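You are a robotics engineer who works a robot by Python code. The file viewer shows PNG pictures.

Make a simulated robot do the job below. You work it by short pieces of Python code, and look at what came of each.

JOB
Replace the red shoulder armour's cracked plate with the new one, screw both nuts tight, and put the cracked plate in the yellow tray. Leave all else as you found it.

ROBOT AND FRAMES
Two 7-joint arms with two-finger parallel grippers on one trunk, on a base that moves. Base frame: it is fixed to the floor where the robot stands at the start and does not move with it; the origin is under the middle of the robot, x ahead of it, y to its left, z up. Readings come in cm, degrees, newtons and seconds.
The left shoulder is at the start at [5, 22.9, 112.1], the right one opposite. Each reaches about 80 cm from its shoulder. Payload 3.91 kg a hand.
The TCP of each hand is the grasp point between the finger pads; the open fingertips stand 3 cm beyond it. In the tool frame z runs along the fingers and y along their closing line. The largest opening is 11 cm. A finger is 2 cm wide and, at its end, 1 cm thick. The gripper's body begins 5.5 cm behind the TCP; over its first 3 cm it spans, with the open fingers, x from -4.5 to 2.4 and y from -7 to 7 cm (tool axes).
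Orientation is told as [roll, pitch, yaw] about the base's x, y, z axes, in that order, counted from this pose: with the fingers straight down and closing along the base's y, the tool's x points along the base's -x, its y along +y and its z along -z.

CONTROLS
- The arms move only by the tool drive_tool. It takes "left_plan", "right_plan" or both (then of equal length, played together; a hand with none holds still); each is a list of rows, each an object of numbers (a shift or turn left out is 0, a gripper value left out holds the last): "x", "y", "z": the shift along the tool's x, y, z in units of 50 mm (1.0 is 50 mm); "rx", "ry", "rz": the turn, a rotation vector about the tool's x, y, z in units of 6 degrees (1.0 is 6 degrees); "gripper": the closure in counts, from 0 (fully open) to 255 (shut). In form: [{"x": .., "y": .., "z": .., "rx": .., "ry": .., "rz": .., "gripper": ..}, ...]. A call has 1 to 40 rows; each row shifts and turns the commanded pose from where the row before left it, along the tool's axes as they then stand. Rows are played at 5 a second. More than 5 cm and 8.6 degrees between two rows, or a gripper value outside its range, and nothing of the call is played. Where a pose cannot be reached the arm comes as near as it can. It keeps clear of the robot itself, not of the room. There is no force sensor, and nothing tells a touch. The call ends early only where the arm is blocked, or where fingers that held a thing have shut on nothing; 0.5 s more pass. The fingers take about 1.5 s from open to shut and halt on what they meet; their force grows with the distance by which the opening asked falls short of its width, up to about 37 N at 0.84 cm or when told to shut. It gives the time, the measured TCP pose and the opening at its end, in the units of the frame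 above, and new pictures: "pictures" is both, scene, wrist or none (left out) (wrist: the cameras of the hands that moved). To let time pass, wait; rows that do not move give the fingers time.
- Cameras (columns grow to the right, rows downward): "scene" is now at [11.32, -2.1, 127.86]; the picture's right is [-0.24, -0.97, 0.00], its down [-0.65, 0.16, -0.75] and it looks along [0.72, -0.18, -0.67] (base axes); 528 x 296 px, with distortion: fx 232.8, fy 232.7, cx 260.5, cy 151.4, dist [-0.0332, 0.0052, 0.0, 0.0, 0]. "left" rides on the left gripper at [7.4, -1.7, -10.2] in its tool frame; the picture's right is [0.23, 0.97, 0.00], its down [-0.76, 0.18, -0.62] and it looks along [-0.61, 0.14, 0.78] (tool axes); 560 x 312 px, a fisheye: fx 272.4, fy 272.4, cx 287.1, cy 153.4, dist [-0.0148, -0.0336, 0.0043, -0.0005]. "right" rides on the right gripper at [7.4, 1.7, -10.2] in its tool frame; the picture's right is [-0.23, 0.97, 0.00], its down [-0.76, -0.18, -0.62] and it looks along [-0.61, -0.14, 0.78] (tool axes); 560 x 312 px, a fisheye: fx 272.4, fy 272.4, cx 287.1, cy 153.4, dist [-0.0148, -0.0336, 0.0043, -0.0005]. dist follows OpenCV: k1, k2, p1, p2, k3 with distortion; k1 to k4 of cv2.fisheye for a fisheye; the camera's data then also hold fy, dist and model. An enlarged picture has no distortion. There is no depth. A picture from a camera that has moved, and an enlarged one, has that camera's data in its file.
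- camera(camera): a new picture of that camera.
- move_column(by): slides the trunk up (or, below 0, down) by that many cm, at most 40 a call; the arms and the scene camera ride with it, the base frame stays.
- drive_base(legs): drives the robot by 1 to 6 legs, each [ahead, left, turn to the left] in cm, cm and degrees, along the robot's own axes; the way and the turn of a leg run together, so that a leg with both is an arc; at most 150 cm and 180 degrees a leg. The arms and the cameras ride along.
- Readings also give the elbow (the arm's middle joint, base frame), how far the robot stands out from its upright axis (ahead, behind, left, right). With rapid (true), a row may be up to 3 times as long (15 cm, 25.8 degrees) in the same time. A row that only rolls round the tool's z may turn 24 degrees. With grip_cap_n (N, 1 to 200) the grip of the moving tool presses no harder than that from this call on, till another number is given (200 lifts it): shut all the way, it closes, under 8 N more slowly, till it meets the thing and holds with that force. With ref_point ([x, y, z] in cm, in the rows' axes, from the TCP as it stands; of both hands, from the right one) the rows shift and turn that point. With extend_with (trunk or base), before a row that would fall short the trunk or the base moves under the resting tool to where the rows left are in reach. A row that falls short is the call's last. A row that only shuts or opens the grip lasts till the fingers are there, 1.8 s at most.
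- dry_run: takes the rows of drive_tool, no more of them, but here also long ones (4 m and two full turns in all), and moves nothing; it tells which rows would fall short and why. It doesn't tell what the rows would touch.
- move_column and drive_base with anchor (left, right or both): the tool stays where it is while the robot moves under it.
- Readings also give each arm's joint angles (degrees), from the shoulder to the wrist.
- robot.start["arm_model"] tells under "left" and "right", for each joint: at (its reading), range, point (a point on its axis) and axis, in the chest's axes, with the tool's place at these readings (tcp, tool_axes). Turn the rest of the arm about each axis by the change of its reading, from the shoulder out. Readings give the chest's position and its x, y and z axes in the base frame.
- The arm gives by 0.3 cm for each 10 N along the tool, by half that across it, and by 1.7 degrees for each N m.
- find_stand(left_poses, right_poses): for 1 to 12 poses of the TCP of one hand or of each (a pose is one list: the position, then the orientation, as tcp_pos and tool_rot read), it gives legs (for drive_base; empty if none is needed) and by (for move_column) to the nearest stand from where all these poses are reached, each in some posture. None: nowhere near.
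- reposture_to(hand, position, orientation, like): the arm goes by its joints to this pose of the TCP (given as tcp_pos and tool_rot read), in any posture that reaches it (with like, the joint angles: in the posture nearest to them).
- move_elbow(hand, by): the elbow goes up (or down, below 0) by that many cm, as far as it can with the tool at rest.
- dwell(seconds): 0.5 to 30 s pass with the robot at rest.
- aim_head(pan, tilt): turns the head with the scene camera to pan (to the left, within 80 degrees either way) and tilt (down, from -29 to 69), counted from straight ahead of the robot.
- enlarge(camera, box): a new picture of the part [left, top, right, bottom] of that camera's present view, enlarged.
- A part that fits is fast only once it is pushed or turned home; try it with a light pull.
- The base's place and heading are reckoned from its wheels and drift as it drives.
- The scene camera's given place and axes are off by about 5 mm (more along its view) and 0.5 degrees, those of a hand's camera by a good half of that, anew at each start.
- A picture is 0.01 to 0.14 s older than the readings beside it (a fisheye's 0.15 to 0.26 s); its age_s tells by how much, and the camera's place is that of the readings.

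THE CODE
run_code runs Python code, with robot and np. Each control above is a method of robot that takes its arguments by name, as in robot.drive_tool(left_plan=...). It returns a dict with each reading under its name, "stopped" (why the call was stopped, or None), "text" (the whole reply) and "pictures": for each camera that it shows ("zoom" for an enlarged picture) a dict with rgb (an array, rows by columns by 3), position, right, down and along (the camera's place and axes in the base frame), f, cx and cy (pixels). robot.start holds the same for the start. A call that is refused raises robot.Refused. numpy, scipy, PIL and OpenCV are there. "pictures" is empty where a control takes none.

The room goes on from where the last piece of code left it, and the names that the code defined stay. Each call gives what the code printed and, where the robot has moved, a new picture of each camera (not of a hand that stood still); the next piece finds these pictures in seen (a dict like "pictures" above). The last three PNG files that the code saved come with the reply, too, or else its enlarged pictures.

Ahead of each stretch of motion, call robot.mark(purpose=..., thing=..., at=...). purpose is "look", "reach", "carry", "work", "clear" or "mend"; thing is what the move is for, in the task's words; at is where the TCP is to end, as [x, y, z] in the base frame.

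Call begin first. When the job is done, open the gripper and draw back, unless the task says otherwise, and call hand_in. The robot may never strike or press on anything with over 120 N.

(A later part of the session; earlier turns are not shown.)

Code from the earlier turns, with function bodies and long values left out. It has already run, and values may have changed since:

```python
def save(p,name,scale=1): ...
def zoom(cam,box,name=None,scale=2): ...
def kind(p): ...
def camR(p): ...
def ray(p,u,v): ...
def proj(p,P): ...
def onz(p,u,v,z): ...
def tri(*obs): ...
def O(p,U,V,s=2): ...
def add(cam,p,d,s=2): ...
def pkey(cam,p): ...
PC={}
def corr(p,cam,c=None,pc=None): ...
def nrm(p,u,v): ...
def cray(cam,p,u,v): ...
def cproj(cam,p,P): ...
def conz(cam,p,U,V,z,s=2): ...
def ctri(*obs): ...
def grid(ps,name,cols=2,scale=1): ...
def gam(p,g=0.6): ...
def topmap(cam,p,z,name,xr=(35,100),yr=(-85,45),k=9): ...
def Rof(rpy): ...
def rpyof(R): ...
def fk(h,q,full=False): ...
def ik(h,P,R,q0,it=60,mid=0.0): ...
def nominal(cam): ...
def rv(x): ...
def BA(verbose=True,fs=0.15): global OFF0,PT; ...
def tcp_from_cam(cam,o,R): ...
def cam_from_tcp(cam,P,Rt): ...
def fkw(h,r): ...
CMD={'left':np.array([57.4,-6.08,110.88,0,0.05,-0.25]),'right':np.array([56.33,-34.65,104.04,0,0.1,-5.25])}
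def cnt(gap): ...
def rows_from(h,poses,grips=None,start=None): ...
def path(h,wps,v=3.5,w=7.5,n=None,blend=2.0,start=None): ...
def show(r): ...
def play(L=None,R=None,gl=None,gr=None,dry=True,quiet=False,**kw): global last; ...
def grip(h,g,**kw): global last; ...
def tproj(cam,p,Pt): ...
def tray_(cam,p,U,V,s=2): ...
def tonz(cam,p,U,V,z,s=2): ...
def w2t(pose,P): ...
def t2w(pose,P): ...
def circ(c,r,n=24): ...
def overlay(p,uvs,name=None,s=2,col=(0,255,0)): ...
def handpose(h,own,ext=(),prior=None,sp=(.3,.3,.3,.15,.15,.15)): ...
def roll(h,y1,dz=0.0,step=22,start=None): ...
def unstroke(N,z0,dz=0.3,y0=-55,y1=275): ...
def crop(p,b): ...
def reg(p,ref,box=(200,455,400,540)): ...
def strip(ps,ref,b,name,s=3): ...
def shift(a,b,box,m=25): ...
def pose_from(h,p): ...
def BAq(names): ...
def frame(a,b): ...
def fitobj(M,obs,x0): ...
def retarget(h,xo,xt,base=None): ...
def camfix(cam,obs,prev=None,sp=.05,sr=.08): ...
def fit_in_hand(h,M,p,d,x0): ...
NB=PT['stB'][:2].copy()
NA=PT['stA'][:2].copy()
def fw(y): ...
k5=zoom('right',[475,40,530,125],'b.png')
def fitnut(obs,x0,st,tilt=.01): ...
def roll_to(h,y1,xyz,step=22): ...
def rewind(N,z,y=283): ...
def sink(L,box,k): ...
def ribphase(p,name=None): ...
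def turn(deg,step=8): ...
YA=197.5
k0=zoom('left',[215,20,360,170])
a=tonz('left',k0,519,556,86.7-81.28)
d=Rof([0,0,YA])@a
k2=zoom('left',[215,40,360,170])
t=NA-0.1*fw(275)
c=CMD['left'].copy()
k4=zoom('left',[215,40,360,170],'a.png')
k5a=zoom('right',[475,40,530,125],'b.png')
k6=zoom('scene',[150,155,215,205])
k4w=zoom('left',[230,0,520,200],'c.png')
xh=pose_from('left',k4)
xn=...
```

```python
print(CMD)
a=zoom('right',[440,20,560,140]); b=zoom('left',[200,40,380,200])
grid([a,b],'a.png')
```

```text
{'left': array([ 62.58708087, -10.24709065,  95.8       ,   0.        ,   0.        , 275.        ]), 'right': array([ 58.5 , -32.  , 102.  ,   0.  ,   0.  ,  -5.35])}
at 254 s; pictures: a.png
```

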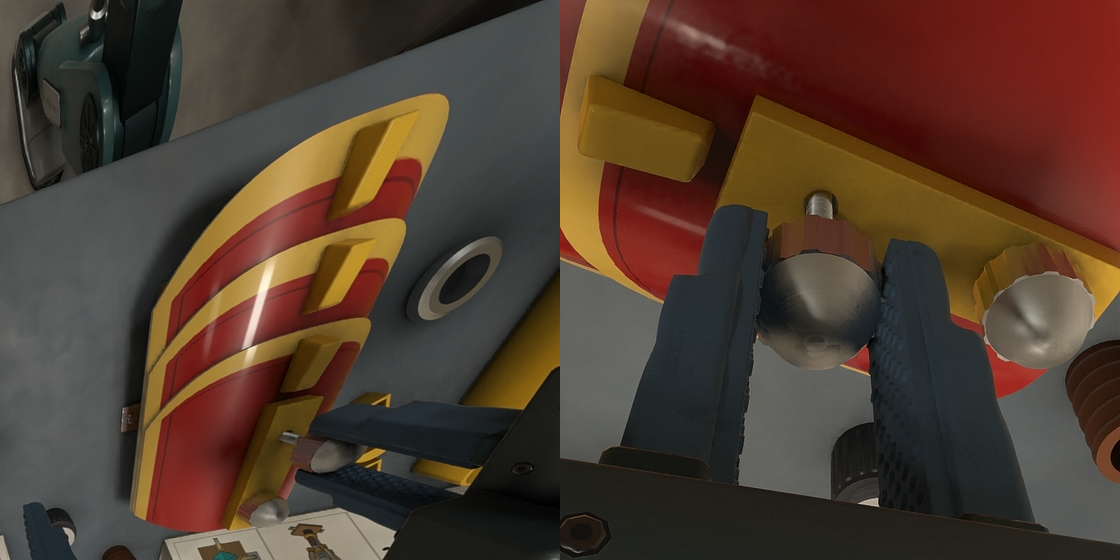

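```python
c=CMD['left'].copy()
t1=c+[-0.04,0.25,-0.7,0,0,0]; t2=c+[-0.04,0.25,-1.05,0,0,0]
robot.mark(purpose="carry",thing="front nut",at=[float(x) for x in t2[:3]])
play(L=path('left',[t1,t2],v=0.5))
a=zoom('right',[490,95,530,135]); b=zoom('left',[245,75,335,165]); 
uv=tproj if False else None
print(PT)
grid([a,b],'a.png')
```

```text
left cmd [ 62.55 -10.    94.75   0.     0.   275.  ] read [62.63, -9.9, 94.67] [0.3, 0.0, -85.1] gap 2.31 q [92.9, 27.5, -90.4, 98.4, -87.6, 90.5, 166.1]
right cmd [ 58.5  -32.   102.     0.     0.    -5.35] read [58.48, -32.18, 102.01] [0.2, 0.0, -5.4] gap 4.17 q [110.2, 40.7, -97.4, 110.0, -73.7, 90.2, -106.5]
t 255.7 chest [17.27, -17.64, 111.88] stopped None
{'l1tfl': array([49.38582838, -8.59053925, 89.57403558]), 'l1tfr': array([49.2533661 , -9.67898714, 89.59326389]), 'l1bfl': array([48.98814095, -8.52831965, 87.88943899]), 'l1tbl': array([51.66649476, -8.77284338, 89.06335379]), 'l2tfl': array([53.34009176, -8.94733209, 90.20989217]), 'l2tfr': array([ 53.23281208, -10.0468158 ,  90.18395779]), 'baseFL': array([52.50084347, -3.99687127, 79.8386666 ]), 'crackR': array([ 54.5195971 , -12.03949018,  88.41646536]), 'crackRe': array([ 52.42510203, -12.72515954,  88.17800398]), 'nh1': array([ 56.11359757, -33.34003984,  84.11104764]), 'nh2': array([ 61.66931161, -33.92794772,  84.10628732]), 'ntfl': array([ 46.86610715, -31.7829504 ,  85.87170039]), 'ntfr': array([ 46.75708469, -32.85114483,  85.83394482]), 'ntbl': array([ 49.17936288, -32.02162535,  85.28060575]), 'nBL': array([ 64.16944243, -26.66795918,  80.05346187]), 'nFL': array([ 51.73567824, -25.30940837,  80.09617509]), 'nredFL': array([ 51.20965644, -26.04098294,  81.07087672]), 'nredBL': array([ 64.42308633, -27.48070022,  81.03896021]), 'brk1': array([ 55.6333223 , -44.23481961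,  80.00883996]), 'brk2': array([ 57.94861607, -44.4638954 ,  80.01777133]), 'sqBL': array([70.89885143,  7.56862006, 81.79819432]), 'sqBR': array([71.51656519,  5.81667189, 81.77625786]), 'sqFR': array([69.7465206 ,  5.19426341, 81.78359889]), 'sqFL': array([69.15190863,  6.96640783, 81.7705565 ]), 'ring': array([58.54022423,  7.27464858, 81.17407194]), 'xF_tl': array([65.72462052,  5.51809009, 81.75486874]), 'xF_tr': array([66.21504742,  4.13716774, 81.75423803]), 'xF_bl': array([65.73269008,  5.53587032, 79.84359558]), 'xL_bf': array([68.08548113, 10.5258996 , 79.84322558]), 'xL_tf': array([68.08337555, 10.5222172 , 81.74209283]), 'xR_tf': array([71.19370701,  1.77428884, 81.74338578]), 'xR_tb': array([72.58517277,  2.26393114, 81.73434827]), 'fL-n': array([ 39.0200286 ,   6.04912779, 107.83165438]), 'fL-f': array([ 40.96643187,   6.04806915, 107.82064001]), 'fL+n': array([ 39.03057618,  17.18774159, 107.81006839]), 'fL+f': array([ 40.97427877,  17.19215217, 107.79458016]), 'fR-n': array([ 37.35350893, -34.49749804, 100.80491113]), 'fR-f': array([ 39.29147457, -34.51313404, 100.79564544]), 'fR+n': array([ 37.34636634, -23.38143717, 100.79705113]), 'fR+f': array([ 39.30432059, -23.38363319, 100.80145065]), 'nredFR': array([ 49.70902026, -39.5888013 ,  80.65359683]), 'baseFR': array([ 51.42979838, -14.80459452,  79.9782401 ]), 'p1redFR': array([ 52.63793739, -16.20990636,  84.83451852]), 'p2redFR': array([ 56.27738011, -16.54369801,  85.45757085]), 'p3redFR': array([ 59.94555307, -16.89133498,  86.02646351]), 'crackL': array([54.58652685, -7.02616856, 88.38298441]), 'crackL2': array([56.7013571 , -6.36996291, 87.999741  ]), 'p3redFL': array([61.26027426, -3.47556107, 85.9690355 ]), 'p3redBL': array([70.85019427, -4.32520944, 85.94547981]), 'p3BL': array([70.55179648, -3.52449083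, 85.02982071]), 'barFR': array([ 60.32863882, -11.53793263,  90.21482766]), 'barFL': array([60.56425442, -8.78135568, 90.28071087]), 'barBR': array([ 70.22553427, -12.42820742,  90.25364278]), 'barBL': array([70.52851696, -9.65940275, 90.17909645]), 'nutA': array([ 62.60154664, -10.35648793,  91.60832118]), 'nutB': array([ 68.27009708, -10.86100721,  91.49045388]), 'l3tfr': array([ 57.22420343, -10.42132806,  90.79642842]), 'l3tfl': array([57.33074742, -9.30200571, 90.82130906]), 'l3tbr': array([ 59.55196874, -10.62291138,  90.22505574]), 'l3tbl': array([59.67942755, -9.46773594, 90.13845236]), 'l2tbl': array([55.64409488, -9.12515953, 89.66574647]), 'l2tbr': array([ 55.53166417, -10.27627969,  89.61227587]), 'p3redBR': array([ 69.61272562, -17.77620085,  86.04441276]), 'barFRb': array([ 60.31871681, -11.53491437,  89.07818325]), 'nredBR': array([ 62.75554156, -40.77609319,  81.49609705]), 'stA': array([ 62.59579644, -10.34671012,  91.49242268]), 'bar2BL': array([70.50143199, -9.76489288, 90.20669586]), 'bar2BR': array([ 70.19098181, -12.51182725,  90.22176299]), 'stB': array([ 68.19762227, -10.86315721,  91.45644304]), 'bar2FR': array([ 60.29831328, -11.39346265,  90.21824785]), 'bar2FL': array([60.59349296, -8.62470563, 90.2397487 ]), 'crackLe': array([52.92122182, -6.49434716, 88.18358464]), 'p1redFL': array([53.8570515 , -2.80071895, 84.76537538]), 'p2redFL': array([57.58499848, -3.14816754, 85.34367642]), 'p1FL': array([54.10109693, -2.02045207, 83.70865135]), 'p2FL': array([58.07554016, -2.39059871, 84.39128448]), 'p3FL': array([62.17128337, -2.77854451, 84.94542323]), 'blk': array([ 70.39962076, -26.55213826,  84.12814456]), 'brown': array([ 78.70157788, -18.8110666 ,  84.68832768]), 'hex': array([80.29583505, -6.85911156, 84.18781768]), 'xB_br': array([74.91470847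,  7.24272397, 81.77957417]), 'xB_fl': array([72.67983485,  7.99856122, 81.75120282]), 'brkR1': array([ 59.52302665, -17.81125301,  80.09117741]), 'brkR2': array([ 61.77945803, -18.03479806,  80.14936049]), 'easel': array([ 89.24, -34.28,  79.9 ]), 'stAb': array([ 62.59579644, -10.34671012,  90.22      ])}
at 256 s; pictures: scene, left, a.png
```

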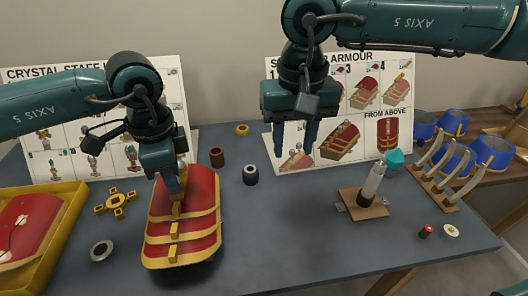

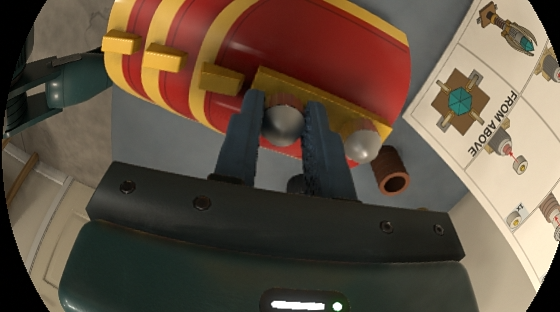

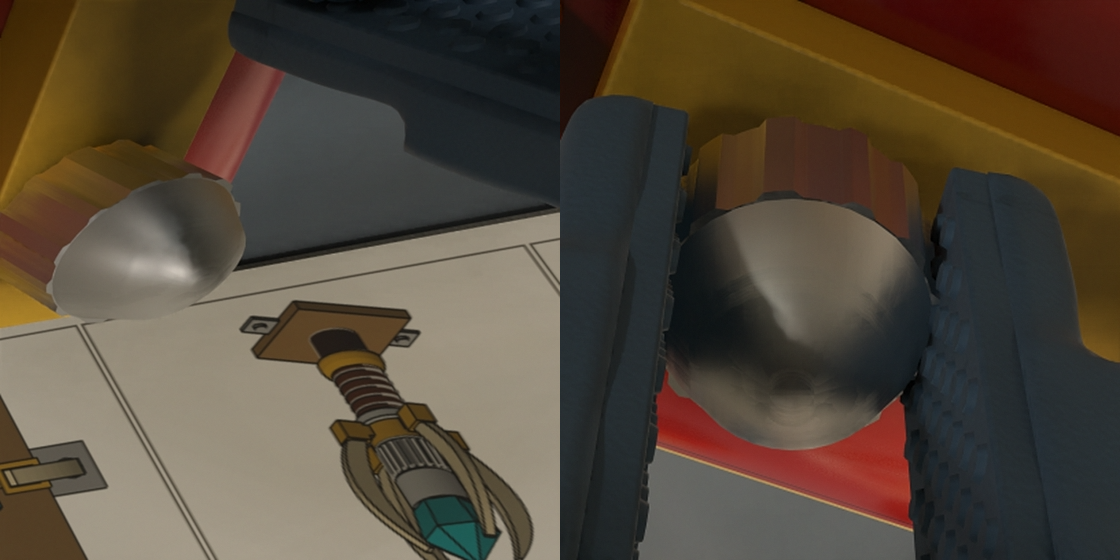

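```python
rA=zoom('right',[478,60,518,100]); 
sc=robot.camera(camera='scene')['pictures']['scene']; u=proj(sc,np.array([[62.6,-10.35,91.5]]))[0]; print(u)
sA=zoom('scene',[int(u[0])-22,int(u[1])-22,int(u[0])+22,int(u[1])+22])
grid([rA,sA],'a.png'); save(rA,'b.png',2)
```

```text
[174.32970374 184.13912785]
at 256 s; pictures: a.png, b.png
```

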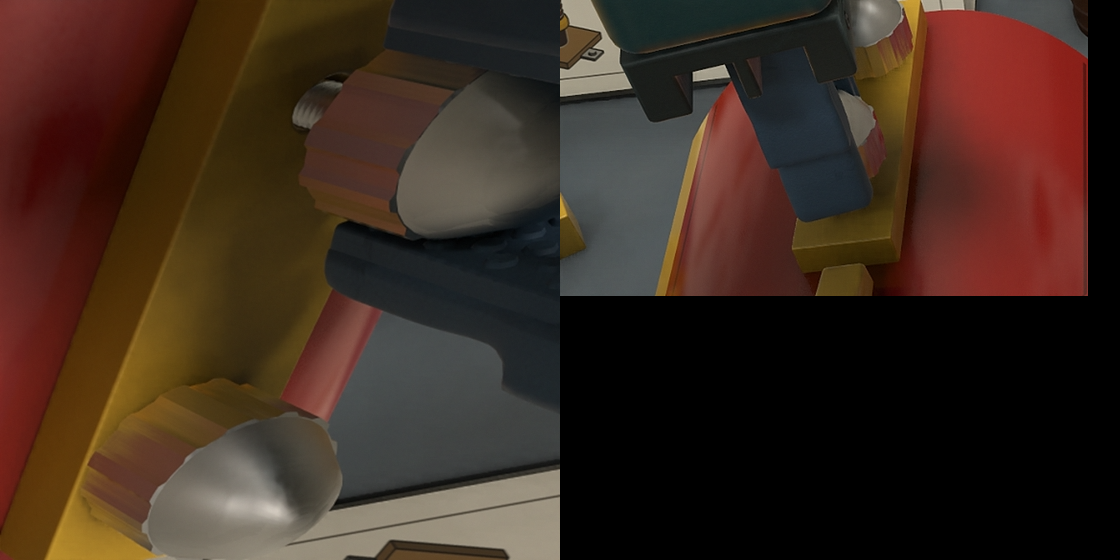

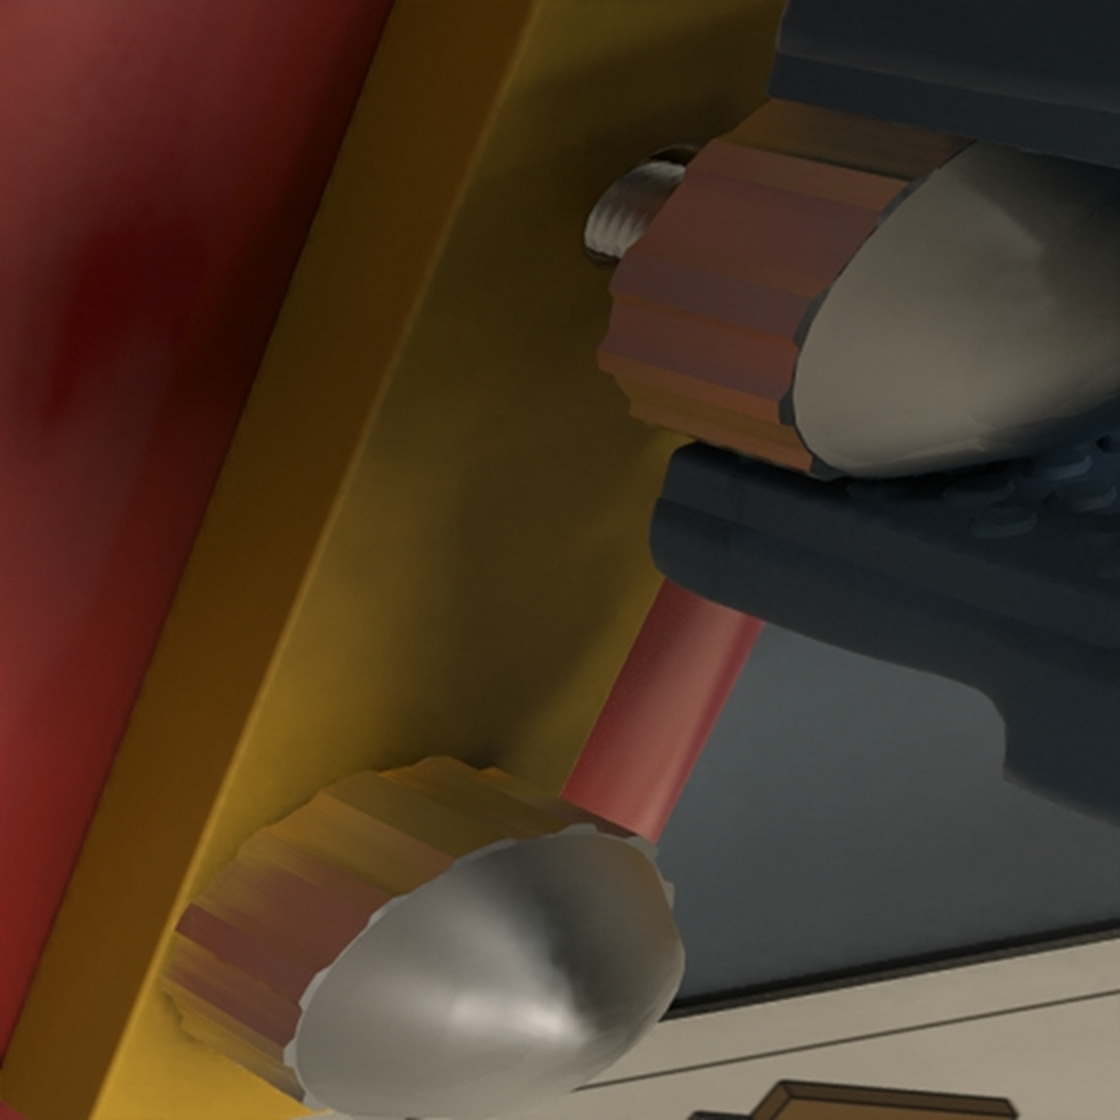

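```python
zb=92.83-1.05
def ov(cam,p,z=zb,N=NA):
    return overlay(p,[cproj(cam,p,circ([*N,z],1.3,36)),cproj(cam,p,circ([*N,z+1.4],1.3,36)),cproj(cam,p,circ([*N,90.22],0.35,10)),cproj(cam,p,circ([*NB,90.22],1.3,36)),cproj(cam,p,circ([*NB,91.62],1.3,36)),cproj(cam,p,np.array([PT[k] for k in('bar2FR','bar2FL','bar2BR','bar2BL')]))],s=2)
lA=zoom('left',[235,55,395,175])
grid([ov('right',rA),ov('scene',sA),ov('left',lA)],'a.png')
```

```text
at 256 s; pictures: none, as the robot has not moved
```

```python
save(ov('right',rA),'a.png'); save(ov('scene',sA),'b.png'); save(ov('left',lA),'c.png')
```

```text
at 256 s; pictures: a.png, b.png, c.png
```

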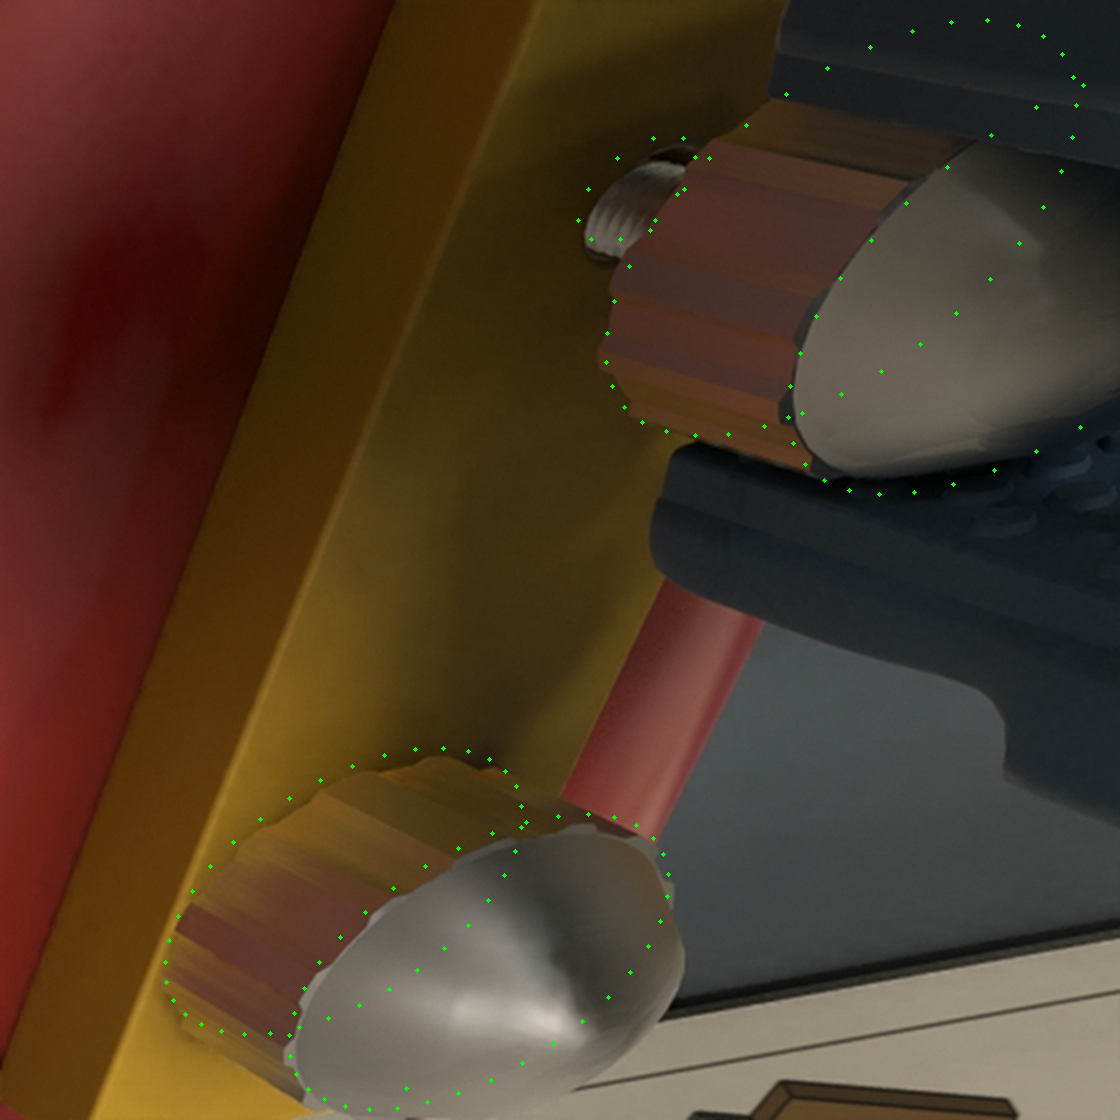

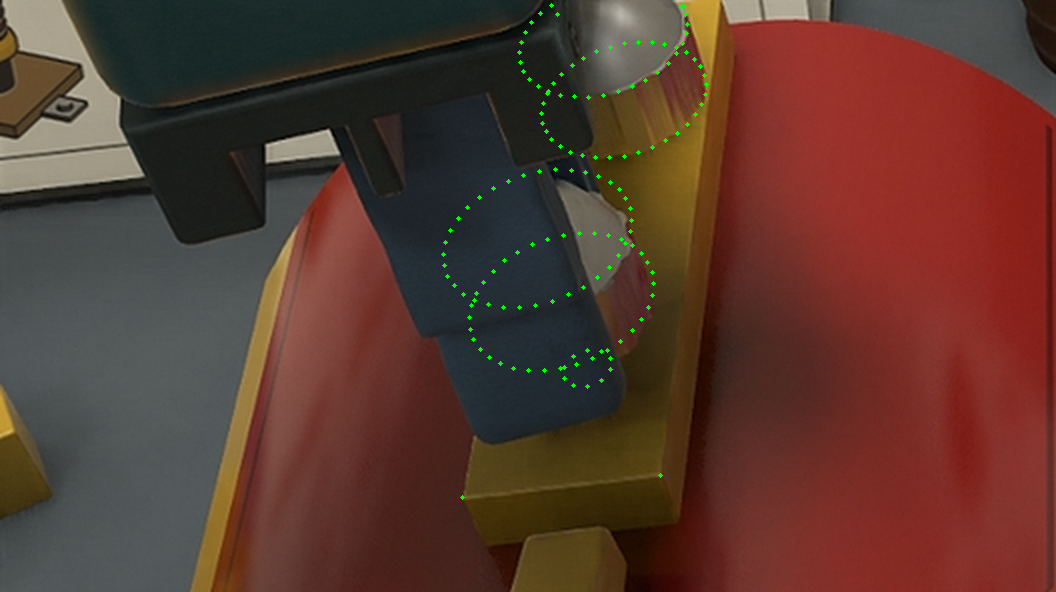

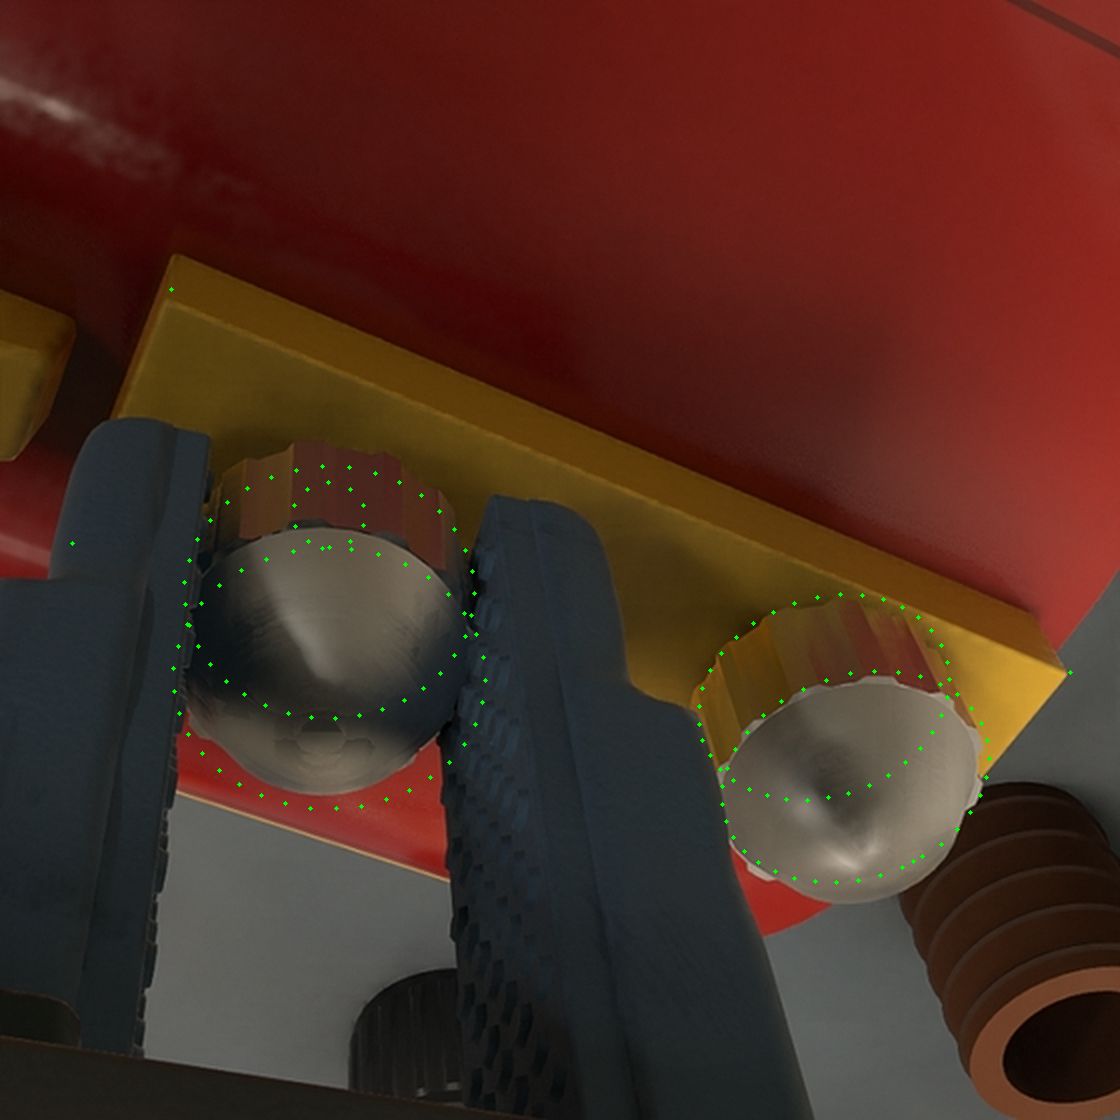

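```python
ks=['l2tfl','l2tfr','l2tbl','l2tbr','l3tfl','l3tfr','l3tbl','l3tbr','bar2FR','bar2BR','p3redFR','p3redBR','p2redFR','l1tfl','l1tfr']
P_=np.array([PT[k] for k in ks])
l1=zoom('left',[180,30,280,130]); l2=zoom('left',[320,40,440,160]); s2=zoom('scene',[140,160,230,210])
overlay(l1,[cproj('left',l1,P_)],'a.png'); overlay(l2,[cproj('left',l2,P_)],'b.png'); overlay(s2,[cproj('scene',s2,P_)],'c.png')
print([ (k,v.round(2)) for k,v in list(PC.items())[-5:]]); print(pkey('left',l1), pkey('right',rA), pkey('scene',s2))
```

```text
[(('left', np.float64(64.84), np.float64(-4.04), np.float64(105.86), np.float64(0.898), np.float64(0.439), np.float64(0.001)), array([ 0.01,  0.02,  0.12, -0.05, -0.05, -0.03])), (('right', np.float64(51.41), np.float64(-29.67), np.float64(112.22), np.float64(0.317), np.float64(0.948), np.float64(0.003)), array([ 0.  , -0.18, -0.09, -0.  ,  0.09,  0.14])), (('right', np.float64(51.49), np.float64(-29.78), np.float64(112.1), np.float64(0.317), np.float64(0.948), np.float64(0.003)), array([-0.09, -0.1 ,  0.04, -0.02, -0.1 ,  0.14])), (('left', np.float64(60.04), np.float64(-3.0), np.float64(106.12), np.float64(0.95), np.float64(0.312), np.float64(0.006)), array([ 0.1 , -0.13,  0.17,  0.01,  0.11, -0.06])), (('scene', np.float64(28.67), np.float64(-19.68), np.float64(127.66), np.float64(-0.247), np.float64(-0.969), np.float64(0.0)), array([0., 0., 0., 0., 0., 0.]))]
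('left', np.float64(60.06), np.float64(-2.82), np.float64(104.93), np.float64(0.951), np.float64(0.309), np.float64(0.007)) ('right', np.float64(51.5), np.float64(-29.8), np.float64(112.09), np.float64(0.317), np.float64(0.948), np.float64(0.003)) ('scene', np.float64(28.68), np.float64(-19.7), np.float64(127.66), np.float64(-0.247), np.float64(-0.969), np.float64(0.0))
at 256 s; pictures: a.png, b.png, c.png
```

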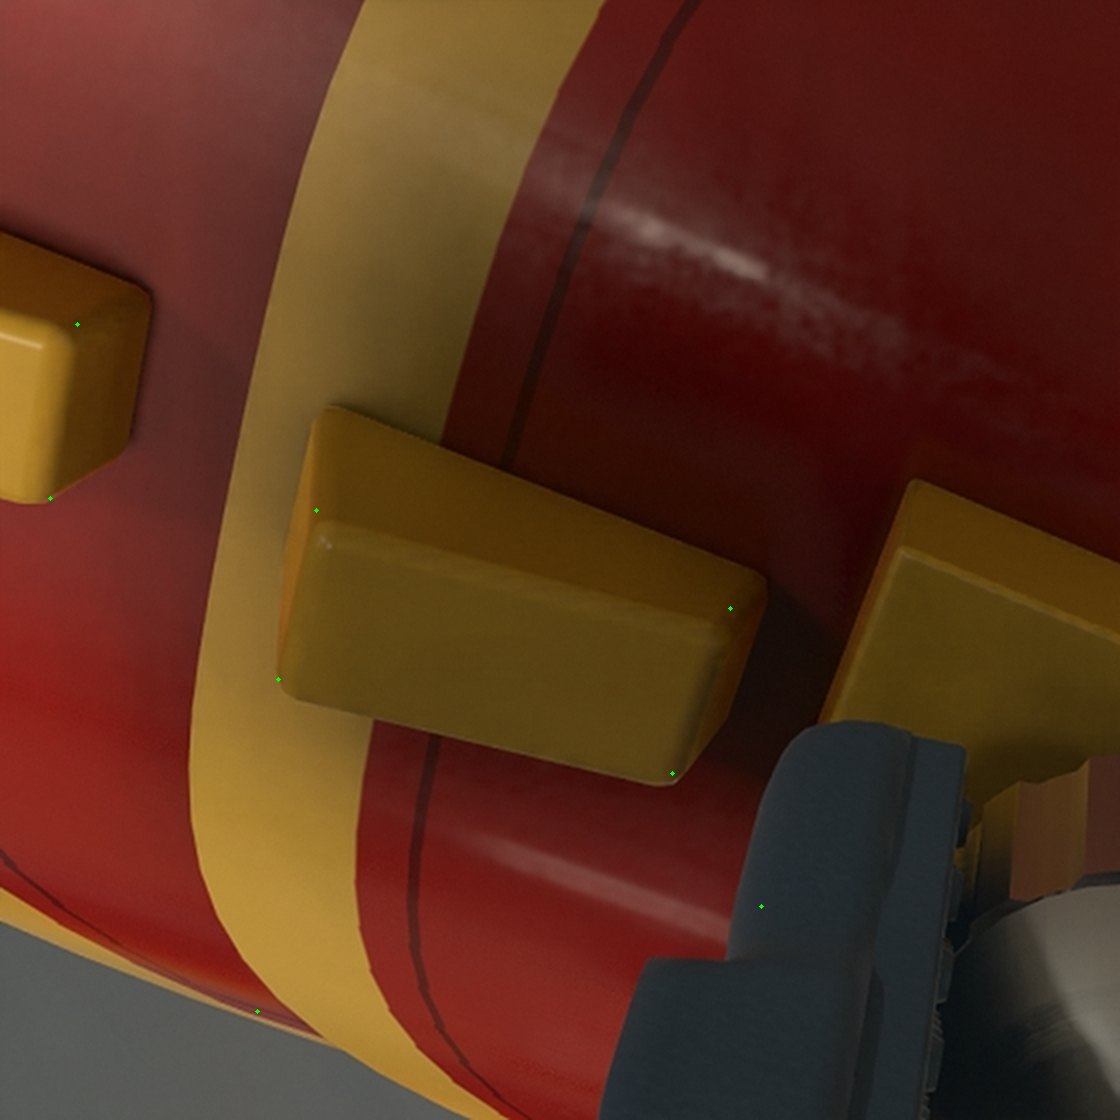

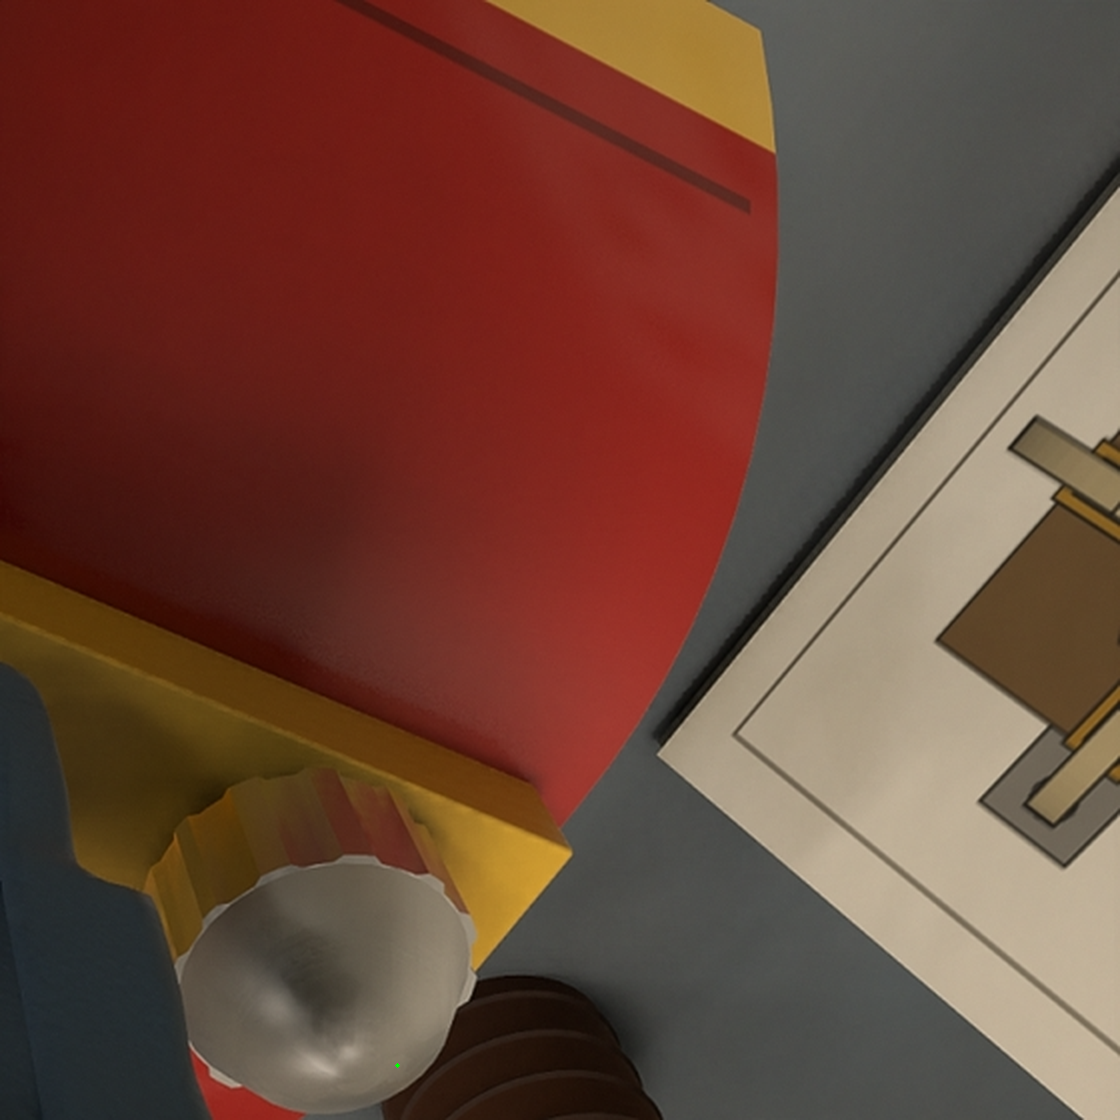

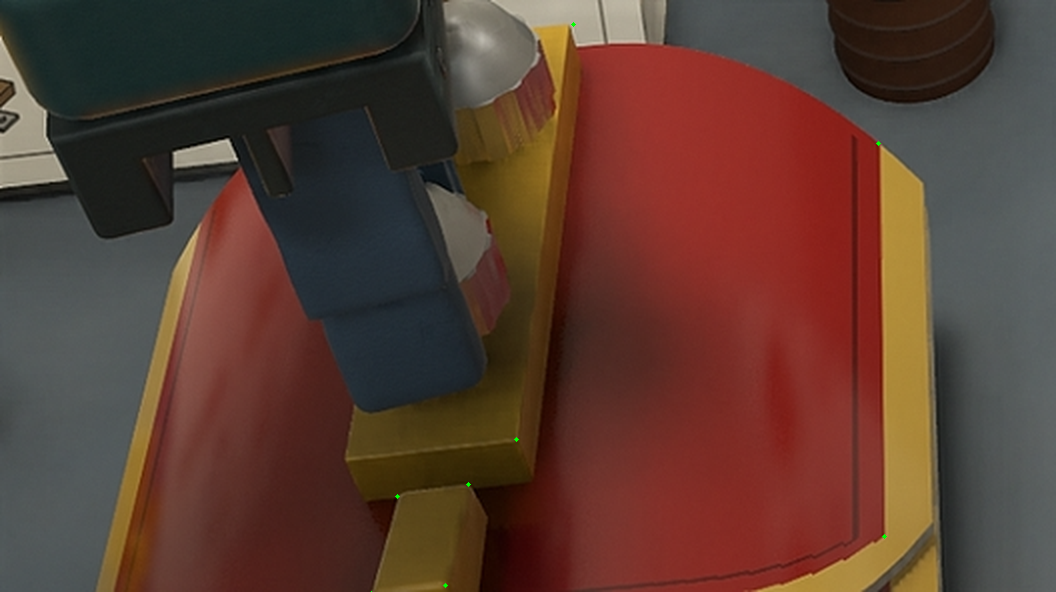

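```python
camfix('left',[(l1,{'bar2FL':(901,548),'l3tfl':(316,522),'l3tbl':(728,622),'l3tbr':(676,788),'l3tfr':(277,694)}),(l2,{'bar2BL':(572,852),'p3redBL':(775,152),'p3BL':(760,30)})],sp=.15,sr=.2)
PT['nBt']=np.array([*NB,91.62])
r2=zoom('right',[445,25,525,105]); 
ks=['l3tfl','l3tfr','l3tbl','l3tbr','bar2FR','bar2FL','bar2BR','p3redFR','p3redBR','p2redFR','p1redFR','l1tfl','l1tfr','stAb','brkR1','brkR2']
overlay(r2,[cproj('right',r2,np.array([PT[k] for k in ks]))],'a.png'); print({k:(cproj('right',r2,PT[k])[0]*2+.5).round(0) for k in ks})
save(ov('left',lA),'b.png')
s3=zoom('scene',[160,170,200,200]); save(s3,'c.png',2)
```

```text
left fix [-0.    0.08  0.02  0.07  0.08  0.08] [0.03 0.02 0.01 0.03 0.02 0.08 0.03 0.04]
{'l3tfl': array([883.,  68.]), 'l3tfr': array([774.,  95.]), 'l3tbl': array([733., 296.]), 'l3tbr': array([642., 318.]), 'bar2FR': array([557., 400.]), 'bar2FL': array([785., 350.]), 'bar2BR': array([ 311., 1015.]), 'p3redFR': array([-15., 464.]), 'p3redBR': array([-93., 965.]), 'p2redFR': array([  7., 199.]), 'p1redFR': array([  31., -113.]), 'l1tfl': array([ 1250., -1054.]), 'l1tfr': array([ 1113., -1012.]), 'stAb': array([588., 546.]), 'brkR1': array([-210.,  411.]), 'brkR2': array([-219.,  531.])}
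at 256 s; pictures: a.png, b.png, c.png
```

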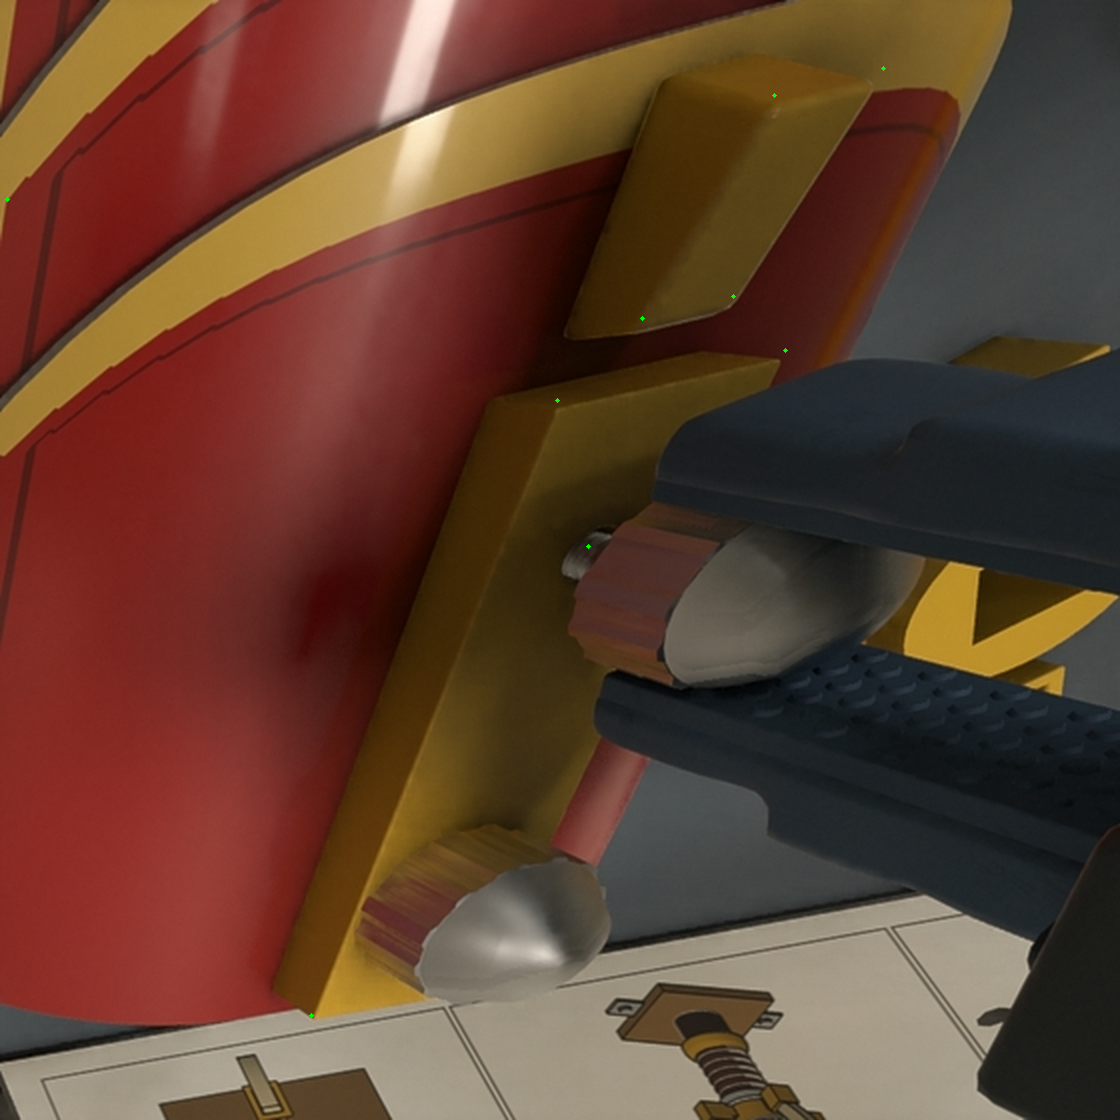

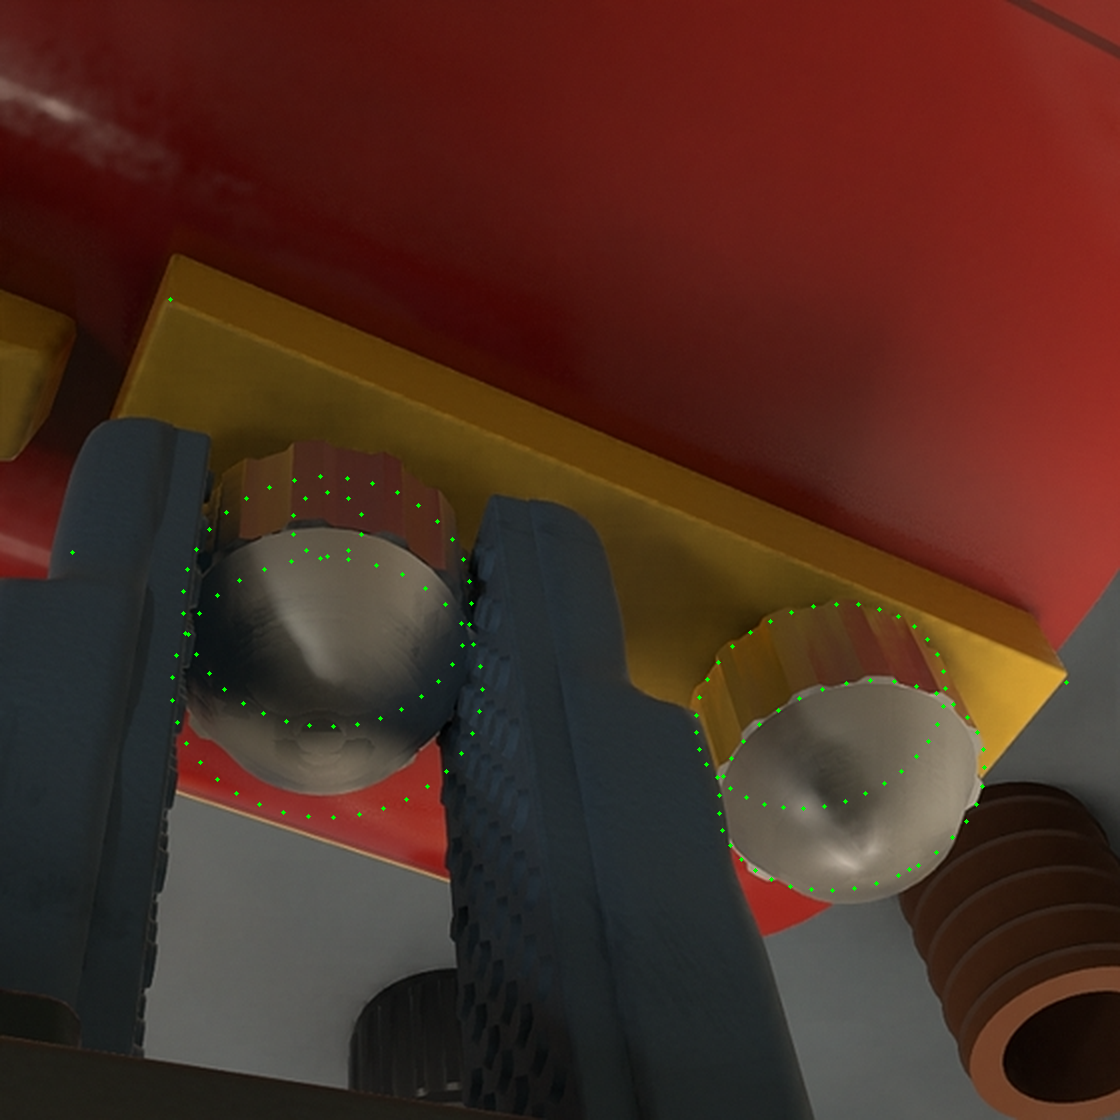

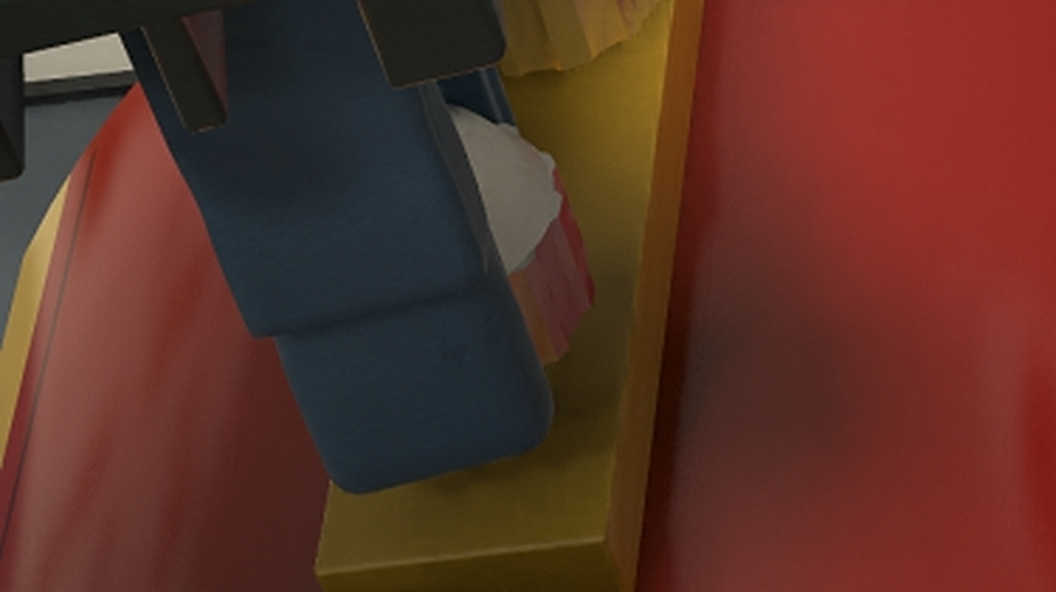

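```python
camfix('right',[(r2,{'bar2FR':(557,409),'bar2FL':(780,361),'bar2BR':(314,1019),'l3tfr':(772,106),'l3tfl':(875,80),'l3tbl':(730,307),'l3tbr':(640,330),'p2redFR':(7,203)})],sp=.15,sr=.2)
obsR=[('right',rA,1.4,1.3,[(905,180),(812,297),(778,402),(812,468),(972,142)]),('right',rA,0,1.3,[(712,140),(620,262),(597,355),(628,412),(770,100)])]
obsL=[('left',lA,0,1.3,[(295,441),(325,441),(385,452),(243,458),(440,487)]),('left',lA,1.4,1.3,[(295,521),(325,520),(243,538),(395,533),(445,569),(195,727)])]
obsS=[('scene',s3,1.4,1.3,[(512,125),(552,157),(561,198),(530,258)]),('scene',s3,0,1.3,[(595,297),(568,350)])]
x0=[*NA,91.7,0,0]
for o in (obsR+obsL+obsS,obsR+obsL,obsR+obsS,obsL+obsS): x=fitnut(o,x0,'stA')
```

```text
right fix [-0.09 -0.02  0.01  0.01  0.05 -0.  ] [0.01 0.02 0.04 0.   0.04 0.02 0.04 0.06]
nut [ 62.51 -10.21  91.47  -0.56   1.35] minus stud [-0.09  0.14 -0.02] [ 0.01 -0.02 -0.02 -0.   -0.06 -0.03 -0.03 -0.01  0.02 -0.07  0.04  0.02  0.02  0.05  0.05  0.02  0.    0.03  0.   -0.01  0.03  0.06  0.06  0.07  0.06  0.08
  0.07 -0.01  0.01]
nut [ 62.52 -10.16  91.5    0.19   0.77] minus stud [-0.08  0.19  0.01] [ 0.03  0.    0.01  0.01 -0.04 -0.    0.    0.02  0.03 -0.04  0.02 -0.   -0.    0.04  0.02  0.01 -0.    0.02 -0.   -0.02  0.04  0.    0.01]
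nut [ 62.43 -10.34  91.65  -0.18   1.03] minus stud [-0.17  0.01  0.16] [ 0.02 -0.   -0.    0.   -0.05 -0.02 -0.02  0.    0.02 -0.06 -0.04 -0.02  0.01  0.04  0.02  0.05 -0.    0.01]
nut [ 62.53 -10.24  91.37  -0.17   0.59] minus stud [-0.06  0.11 -0.12] [ 0.03  0.01  0.02  0.04  0.04  0.01 -0.    0.01  0.   -0.    0.05  0.07  0.05  0.02 -0.02  0.03  0.   -0.    0.01]
at 256 s; pictures: none, as the robot has not moved
```

```python
print({k:(cproj('scene',s3,PT[k])[0]*2+.5).round(0) for k in ('bar2FR','bar2FL')})
camfix('scene',[(s3,{'bar2FR':(605,538),'bar2FL':(316,572)}),(s2,{'p3redFR':(885,537),'p3redBR':(878,144),'bar2BR':(570,27)})],sp=.15,sr=.2)
for o in (obsR+obsL+obsS,obsR+obsS,obsL+obsS): x=fitnut(o,x0,'stA')
for r in (1.27,1.33,1.36):
    x=fitnut([(c,p,h,r,pts) for c,p,h,_,pts in obsR+obsL+obsS],x0,'stA')
lp=zoom('left',[200,40,380,200]); q=dict(lp); q['position']=[60.04,-3.0,106.12]
print({k:cproj('left',q,PT[k])[0].round(1) for k in ('bar2FL','stAb','stA','l3tfl','l3tbr')})
print({k:cproj('left',lp,PT[k])[0].round(1) for k in ('bar2FL','stAb','stA','l3tfl','l3tbr')})
```

```text
{'bar2FR': array([603., 540.]), 'bar2FL': array([312., 572.])}
scene fix [-0.06  0.04  0.02  0.04 -0.05 -0.12] [0.03 0.03 0.03 0.01 0.06]
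nut [ 62.52 -10.2   91.48  -0.56   1.16] minus stud [-0.08  0.14 -0.01] [ 0.01 -0.01 -0.01 -0.   -0.05 -0.03 -0.03 -0.01  0.02 -0.07  0.04  0.02  0.02  0.05  0.04  0.02  0.    0.03  0.   -0.01  0.03  0.06  0.06  0.06  0.05  0.07
  0.06 -0.01  0.01]
nut [ 62.45 -10.32  91.64  -0.14   0.79] minus stud [-0.14  0.02  0.15] [ 0.03  0.   -0.   -0.   -0.04 -0.01 -0.01  0.    0.01 -0.05 -0.03 -0.02  0.    0.03  0.02  0.04 -0.    0.01]
nut [ 62.53 -10.23  91.39  -0.25   0.52] minus stud [-0.06  0.12 -0.1 ] [ 0.03  0.01  0.02  0.05  0.04  0.01 -0.    0.01  0.   -0.    0.04  0.08  0.05  0.02 -0.02  0.03  0.   -0.    0.01]
nut [ 62.52 -10.21  91.43  -0.87   1.29] minus stud [-0.08  0.14 -0.06] [ 0.01 -0.02 -0.01  0.01 -0.05 -0.03 -0.04 -0.01  0.03 -0.07  0.05  0.03  0.04  0.07  0.06  0.03  0.01  0.04  0.01 -0.    0.07  0.1   0.09  0.08  0.05  0.08
  0.06 -0.01  0.01]
nut [ 62.51 -10.2   91.52  -0.24   1.06] minus stud [-0.08  0.15  0.03] [ 0.02 -0.01 -0.02 -0.01 -0.05 -0.02 -0.02 -0.01  0.   -0.06  0.02  0.    0.01  0.03  0.03  0.01  0.    0.02  0.   -0.02 -0.01  0.03  0.04  0.05  0.04  0.06
  0.06 -0.    0.01]
nut [ 62.51 -10.19  91.57   0.1    0.98] minus stud [-0.09  0.16  0.07] [ 0.02 -0.01 -0.02 -0.03 -0.05 -0.02 -0.01 -0.01 -0.01 -0.06  0.01 -0.01 -0.    0.02  0.01  0.01 -0.    0.01 -0.   -0.02 -0.05 -0.01  0.02  0.03  0.04  0.05
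  0.06  0.    0.01]
{'bar2FL': array([197.4, 119.4]), 'stAb': array([262.6, 216.2]), 'stA': array([262.9, 242.3]), 'l3tfl': array([ 31.7, 112.3]), 'l3tbr': array([130.4, 189.5])}
{'bar2FL': array([190.1, 152.6]), 'stAb': array([258.8, 251.2]), 'stA': array([258.7, 280.6]), 'l3tfl': array([ 15.5, 146.5]), 'l3tbr': array([120.4, 224. ])}
at 256 s; pictures: 465_zoom.png
```

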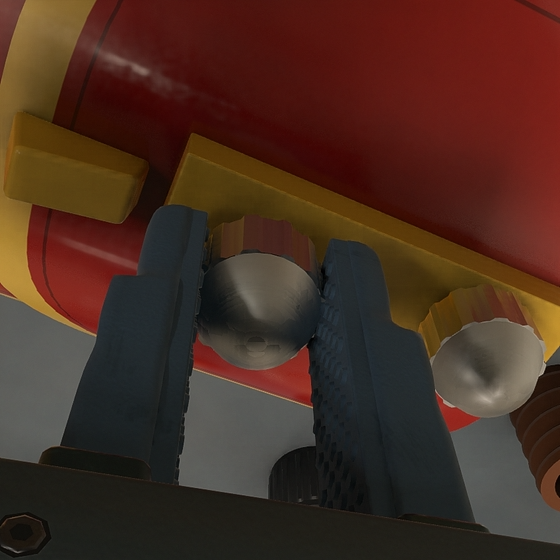

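```python
n0=zoom('left',[245,75,335,165]); r0=zoom('right',[478,60,518,100])
c=CMD['left'].copy()
t1=c+[0.08,-0.14,-0.02,0,0,0]; t2=c+[0.08,-0.14,-0.55,0,0,0]
robot.mark(purpose="carry",thing="front nut",at=[float(x) for x in t2[:3]])
play(L=path('left',[t1,t2],v=0.2,blend=1.0))
n1=zoom('left',[245,75,335,165]); r1=zoom('right',[478,60,518,100])
grid([n0,n1,r0,r1],'a.png')
```

```text
left cmd [ 62.63 -10.14  94.2    0.     0.   275.  ] read [62.66, -10.08, 94.17] [0.3, 0.1, -85.1] gap 2.31 q [92.4, 27.2, -90.7, 98.2, -88.1, 90.0, 166.1]
right cmd [ 58.5  -32.   102.     0.     0.    -5.35] read [58.48, -32.17, 102.01] [0.2, 0.0, -5.4] gap 4.17 q [110.2, 40.7, -97.4, 110.0, -73.7, 90.2, -106.5]
t 256.9 chest [17.27, -17.63, 111.88] stopped None
at 257 s; pictures: scene, left, a.png
```

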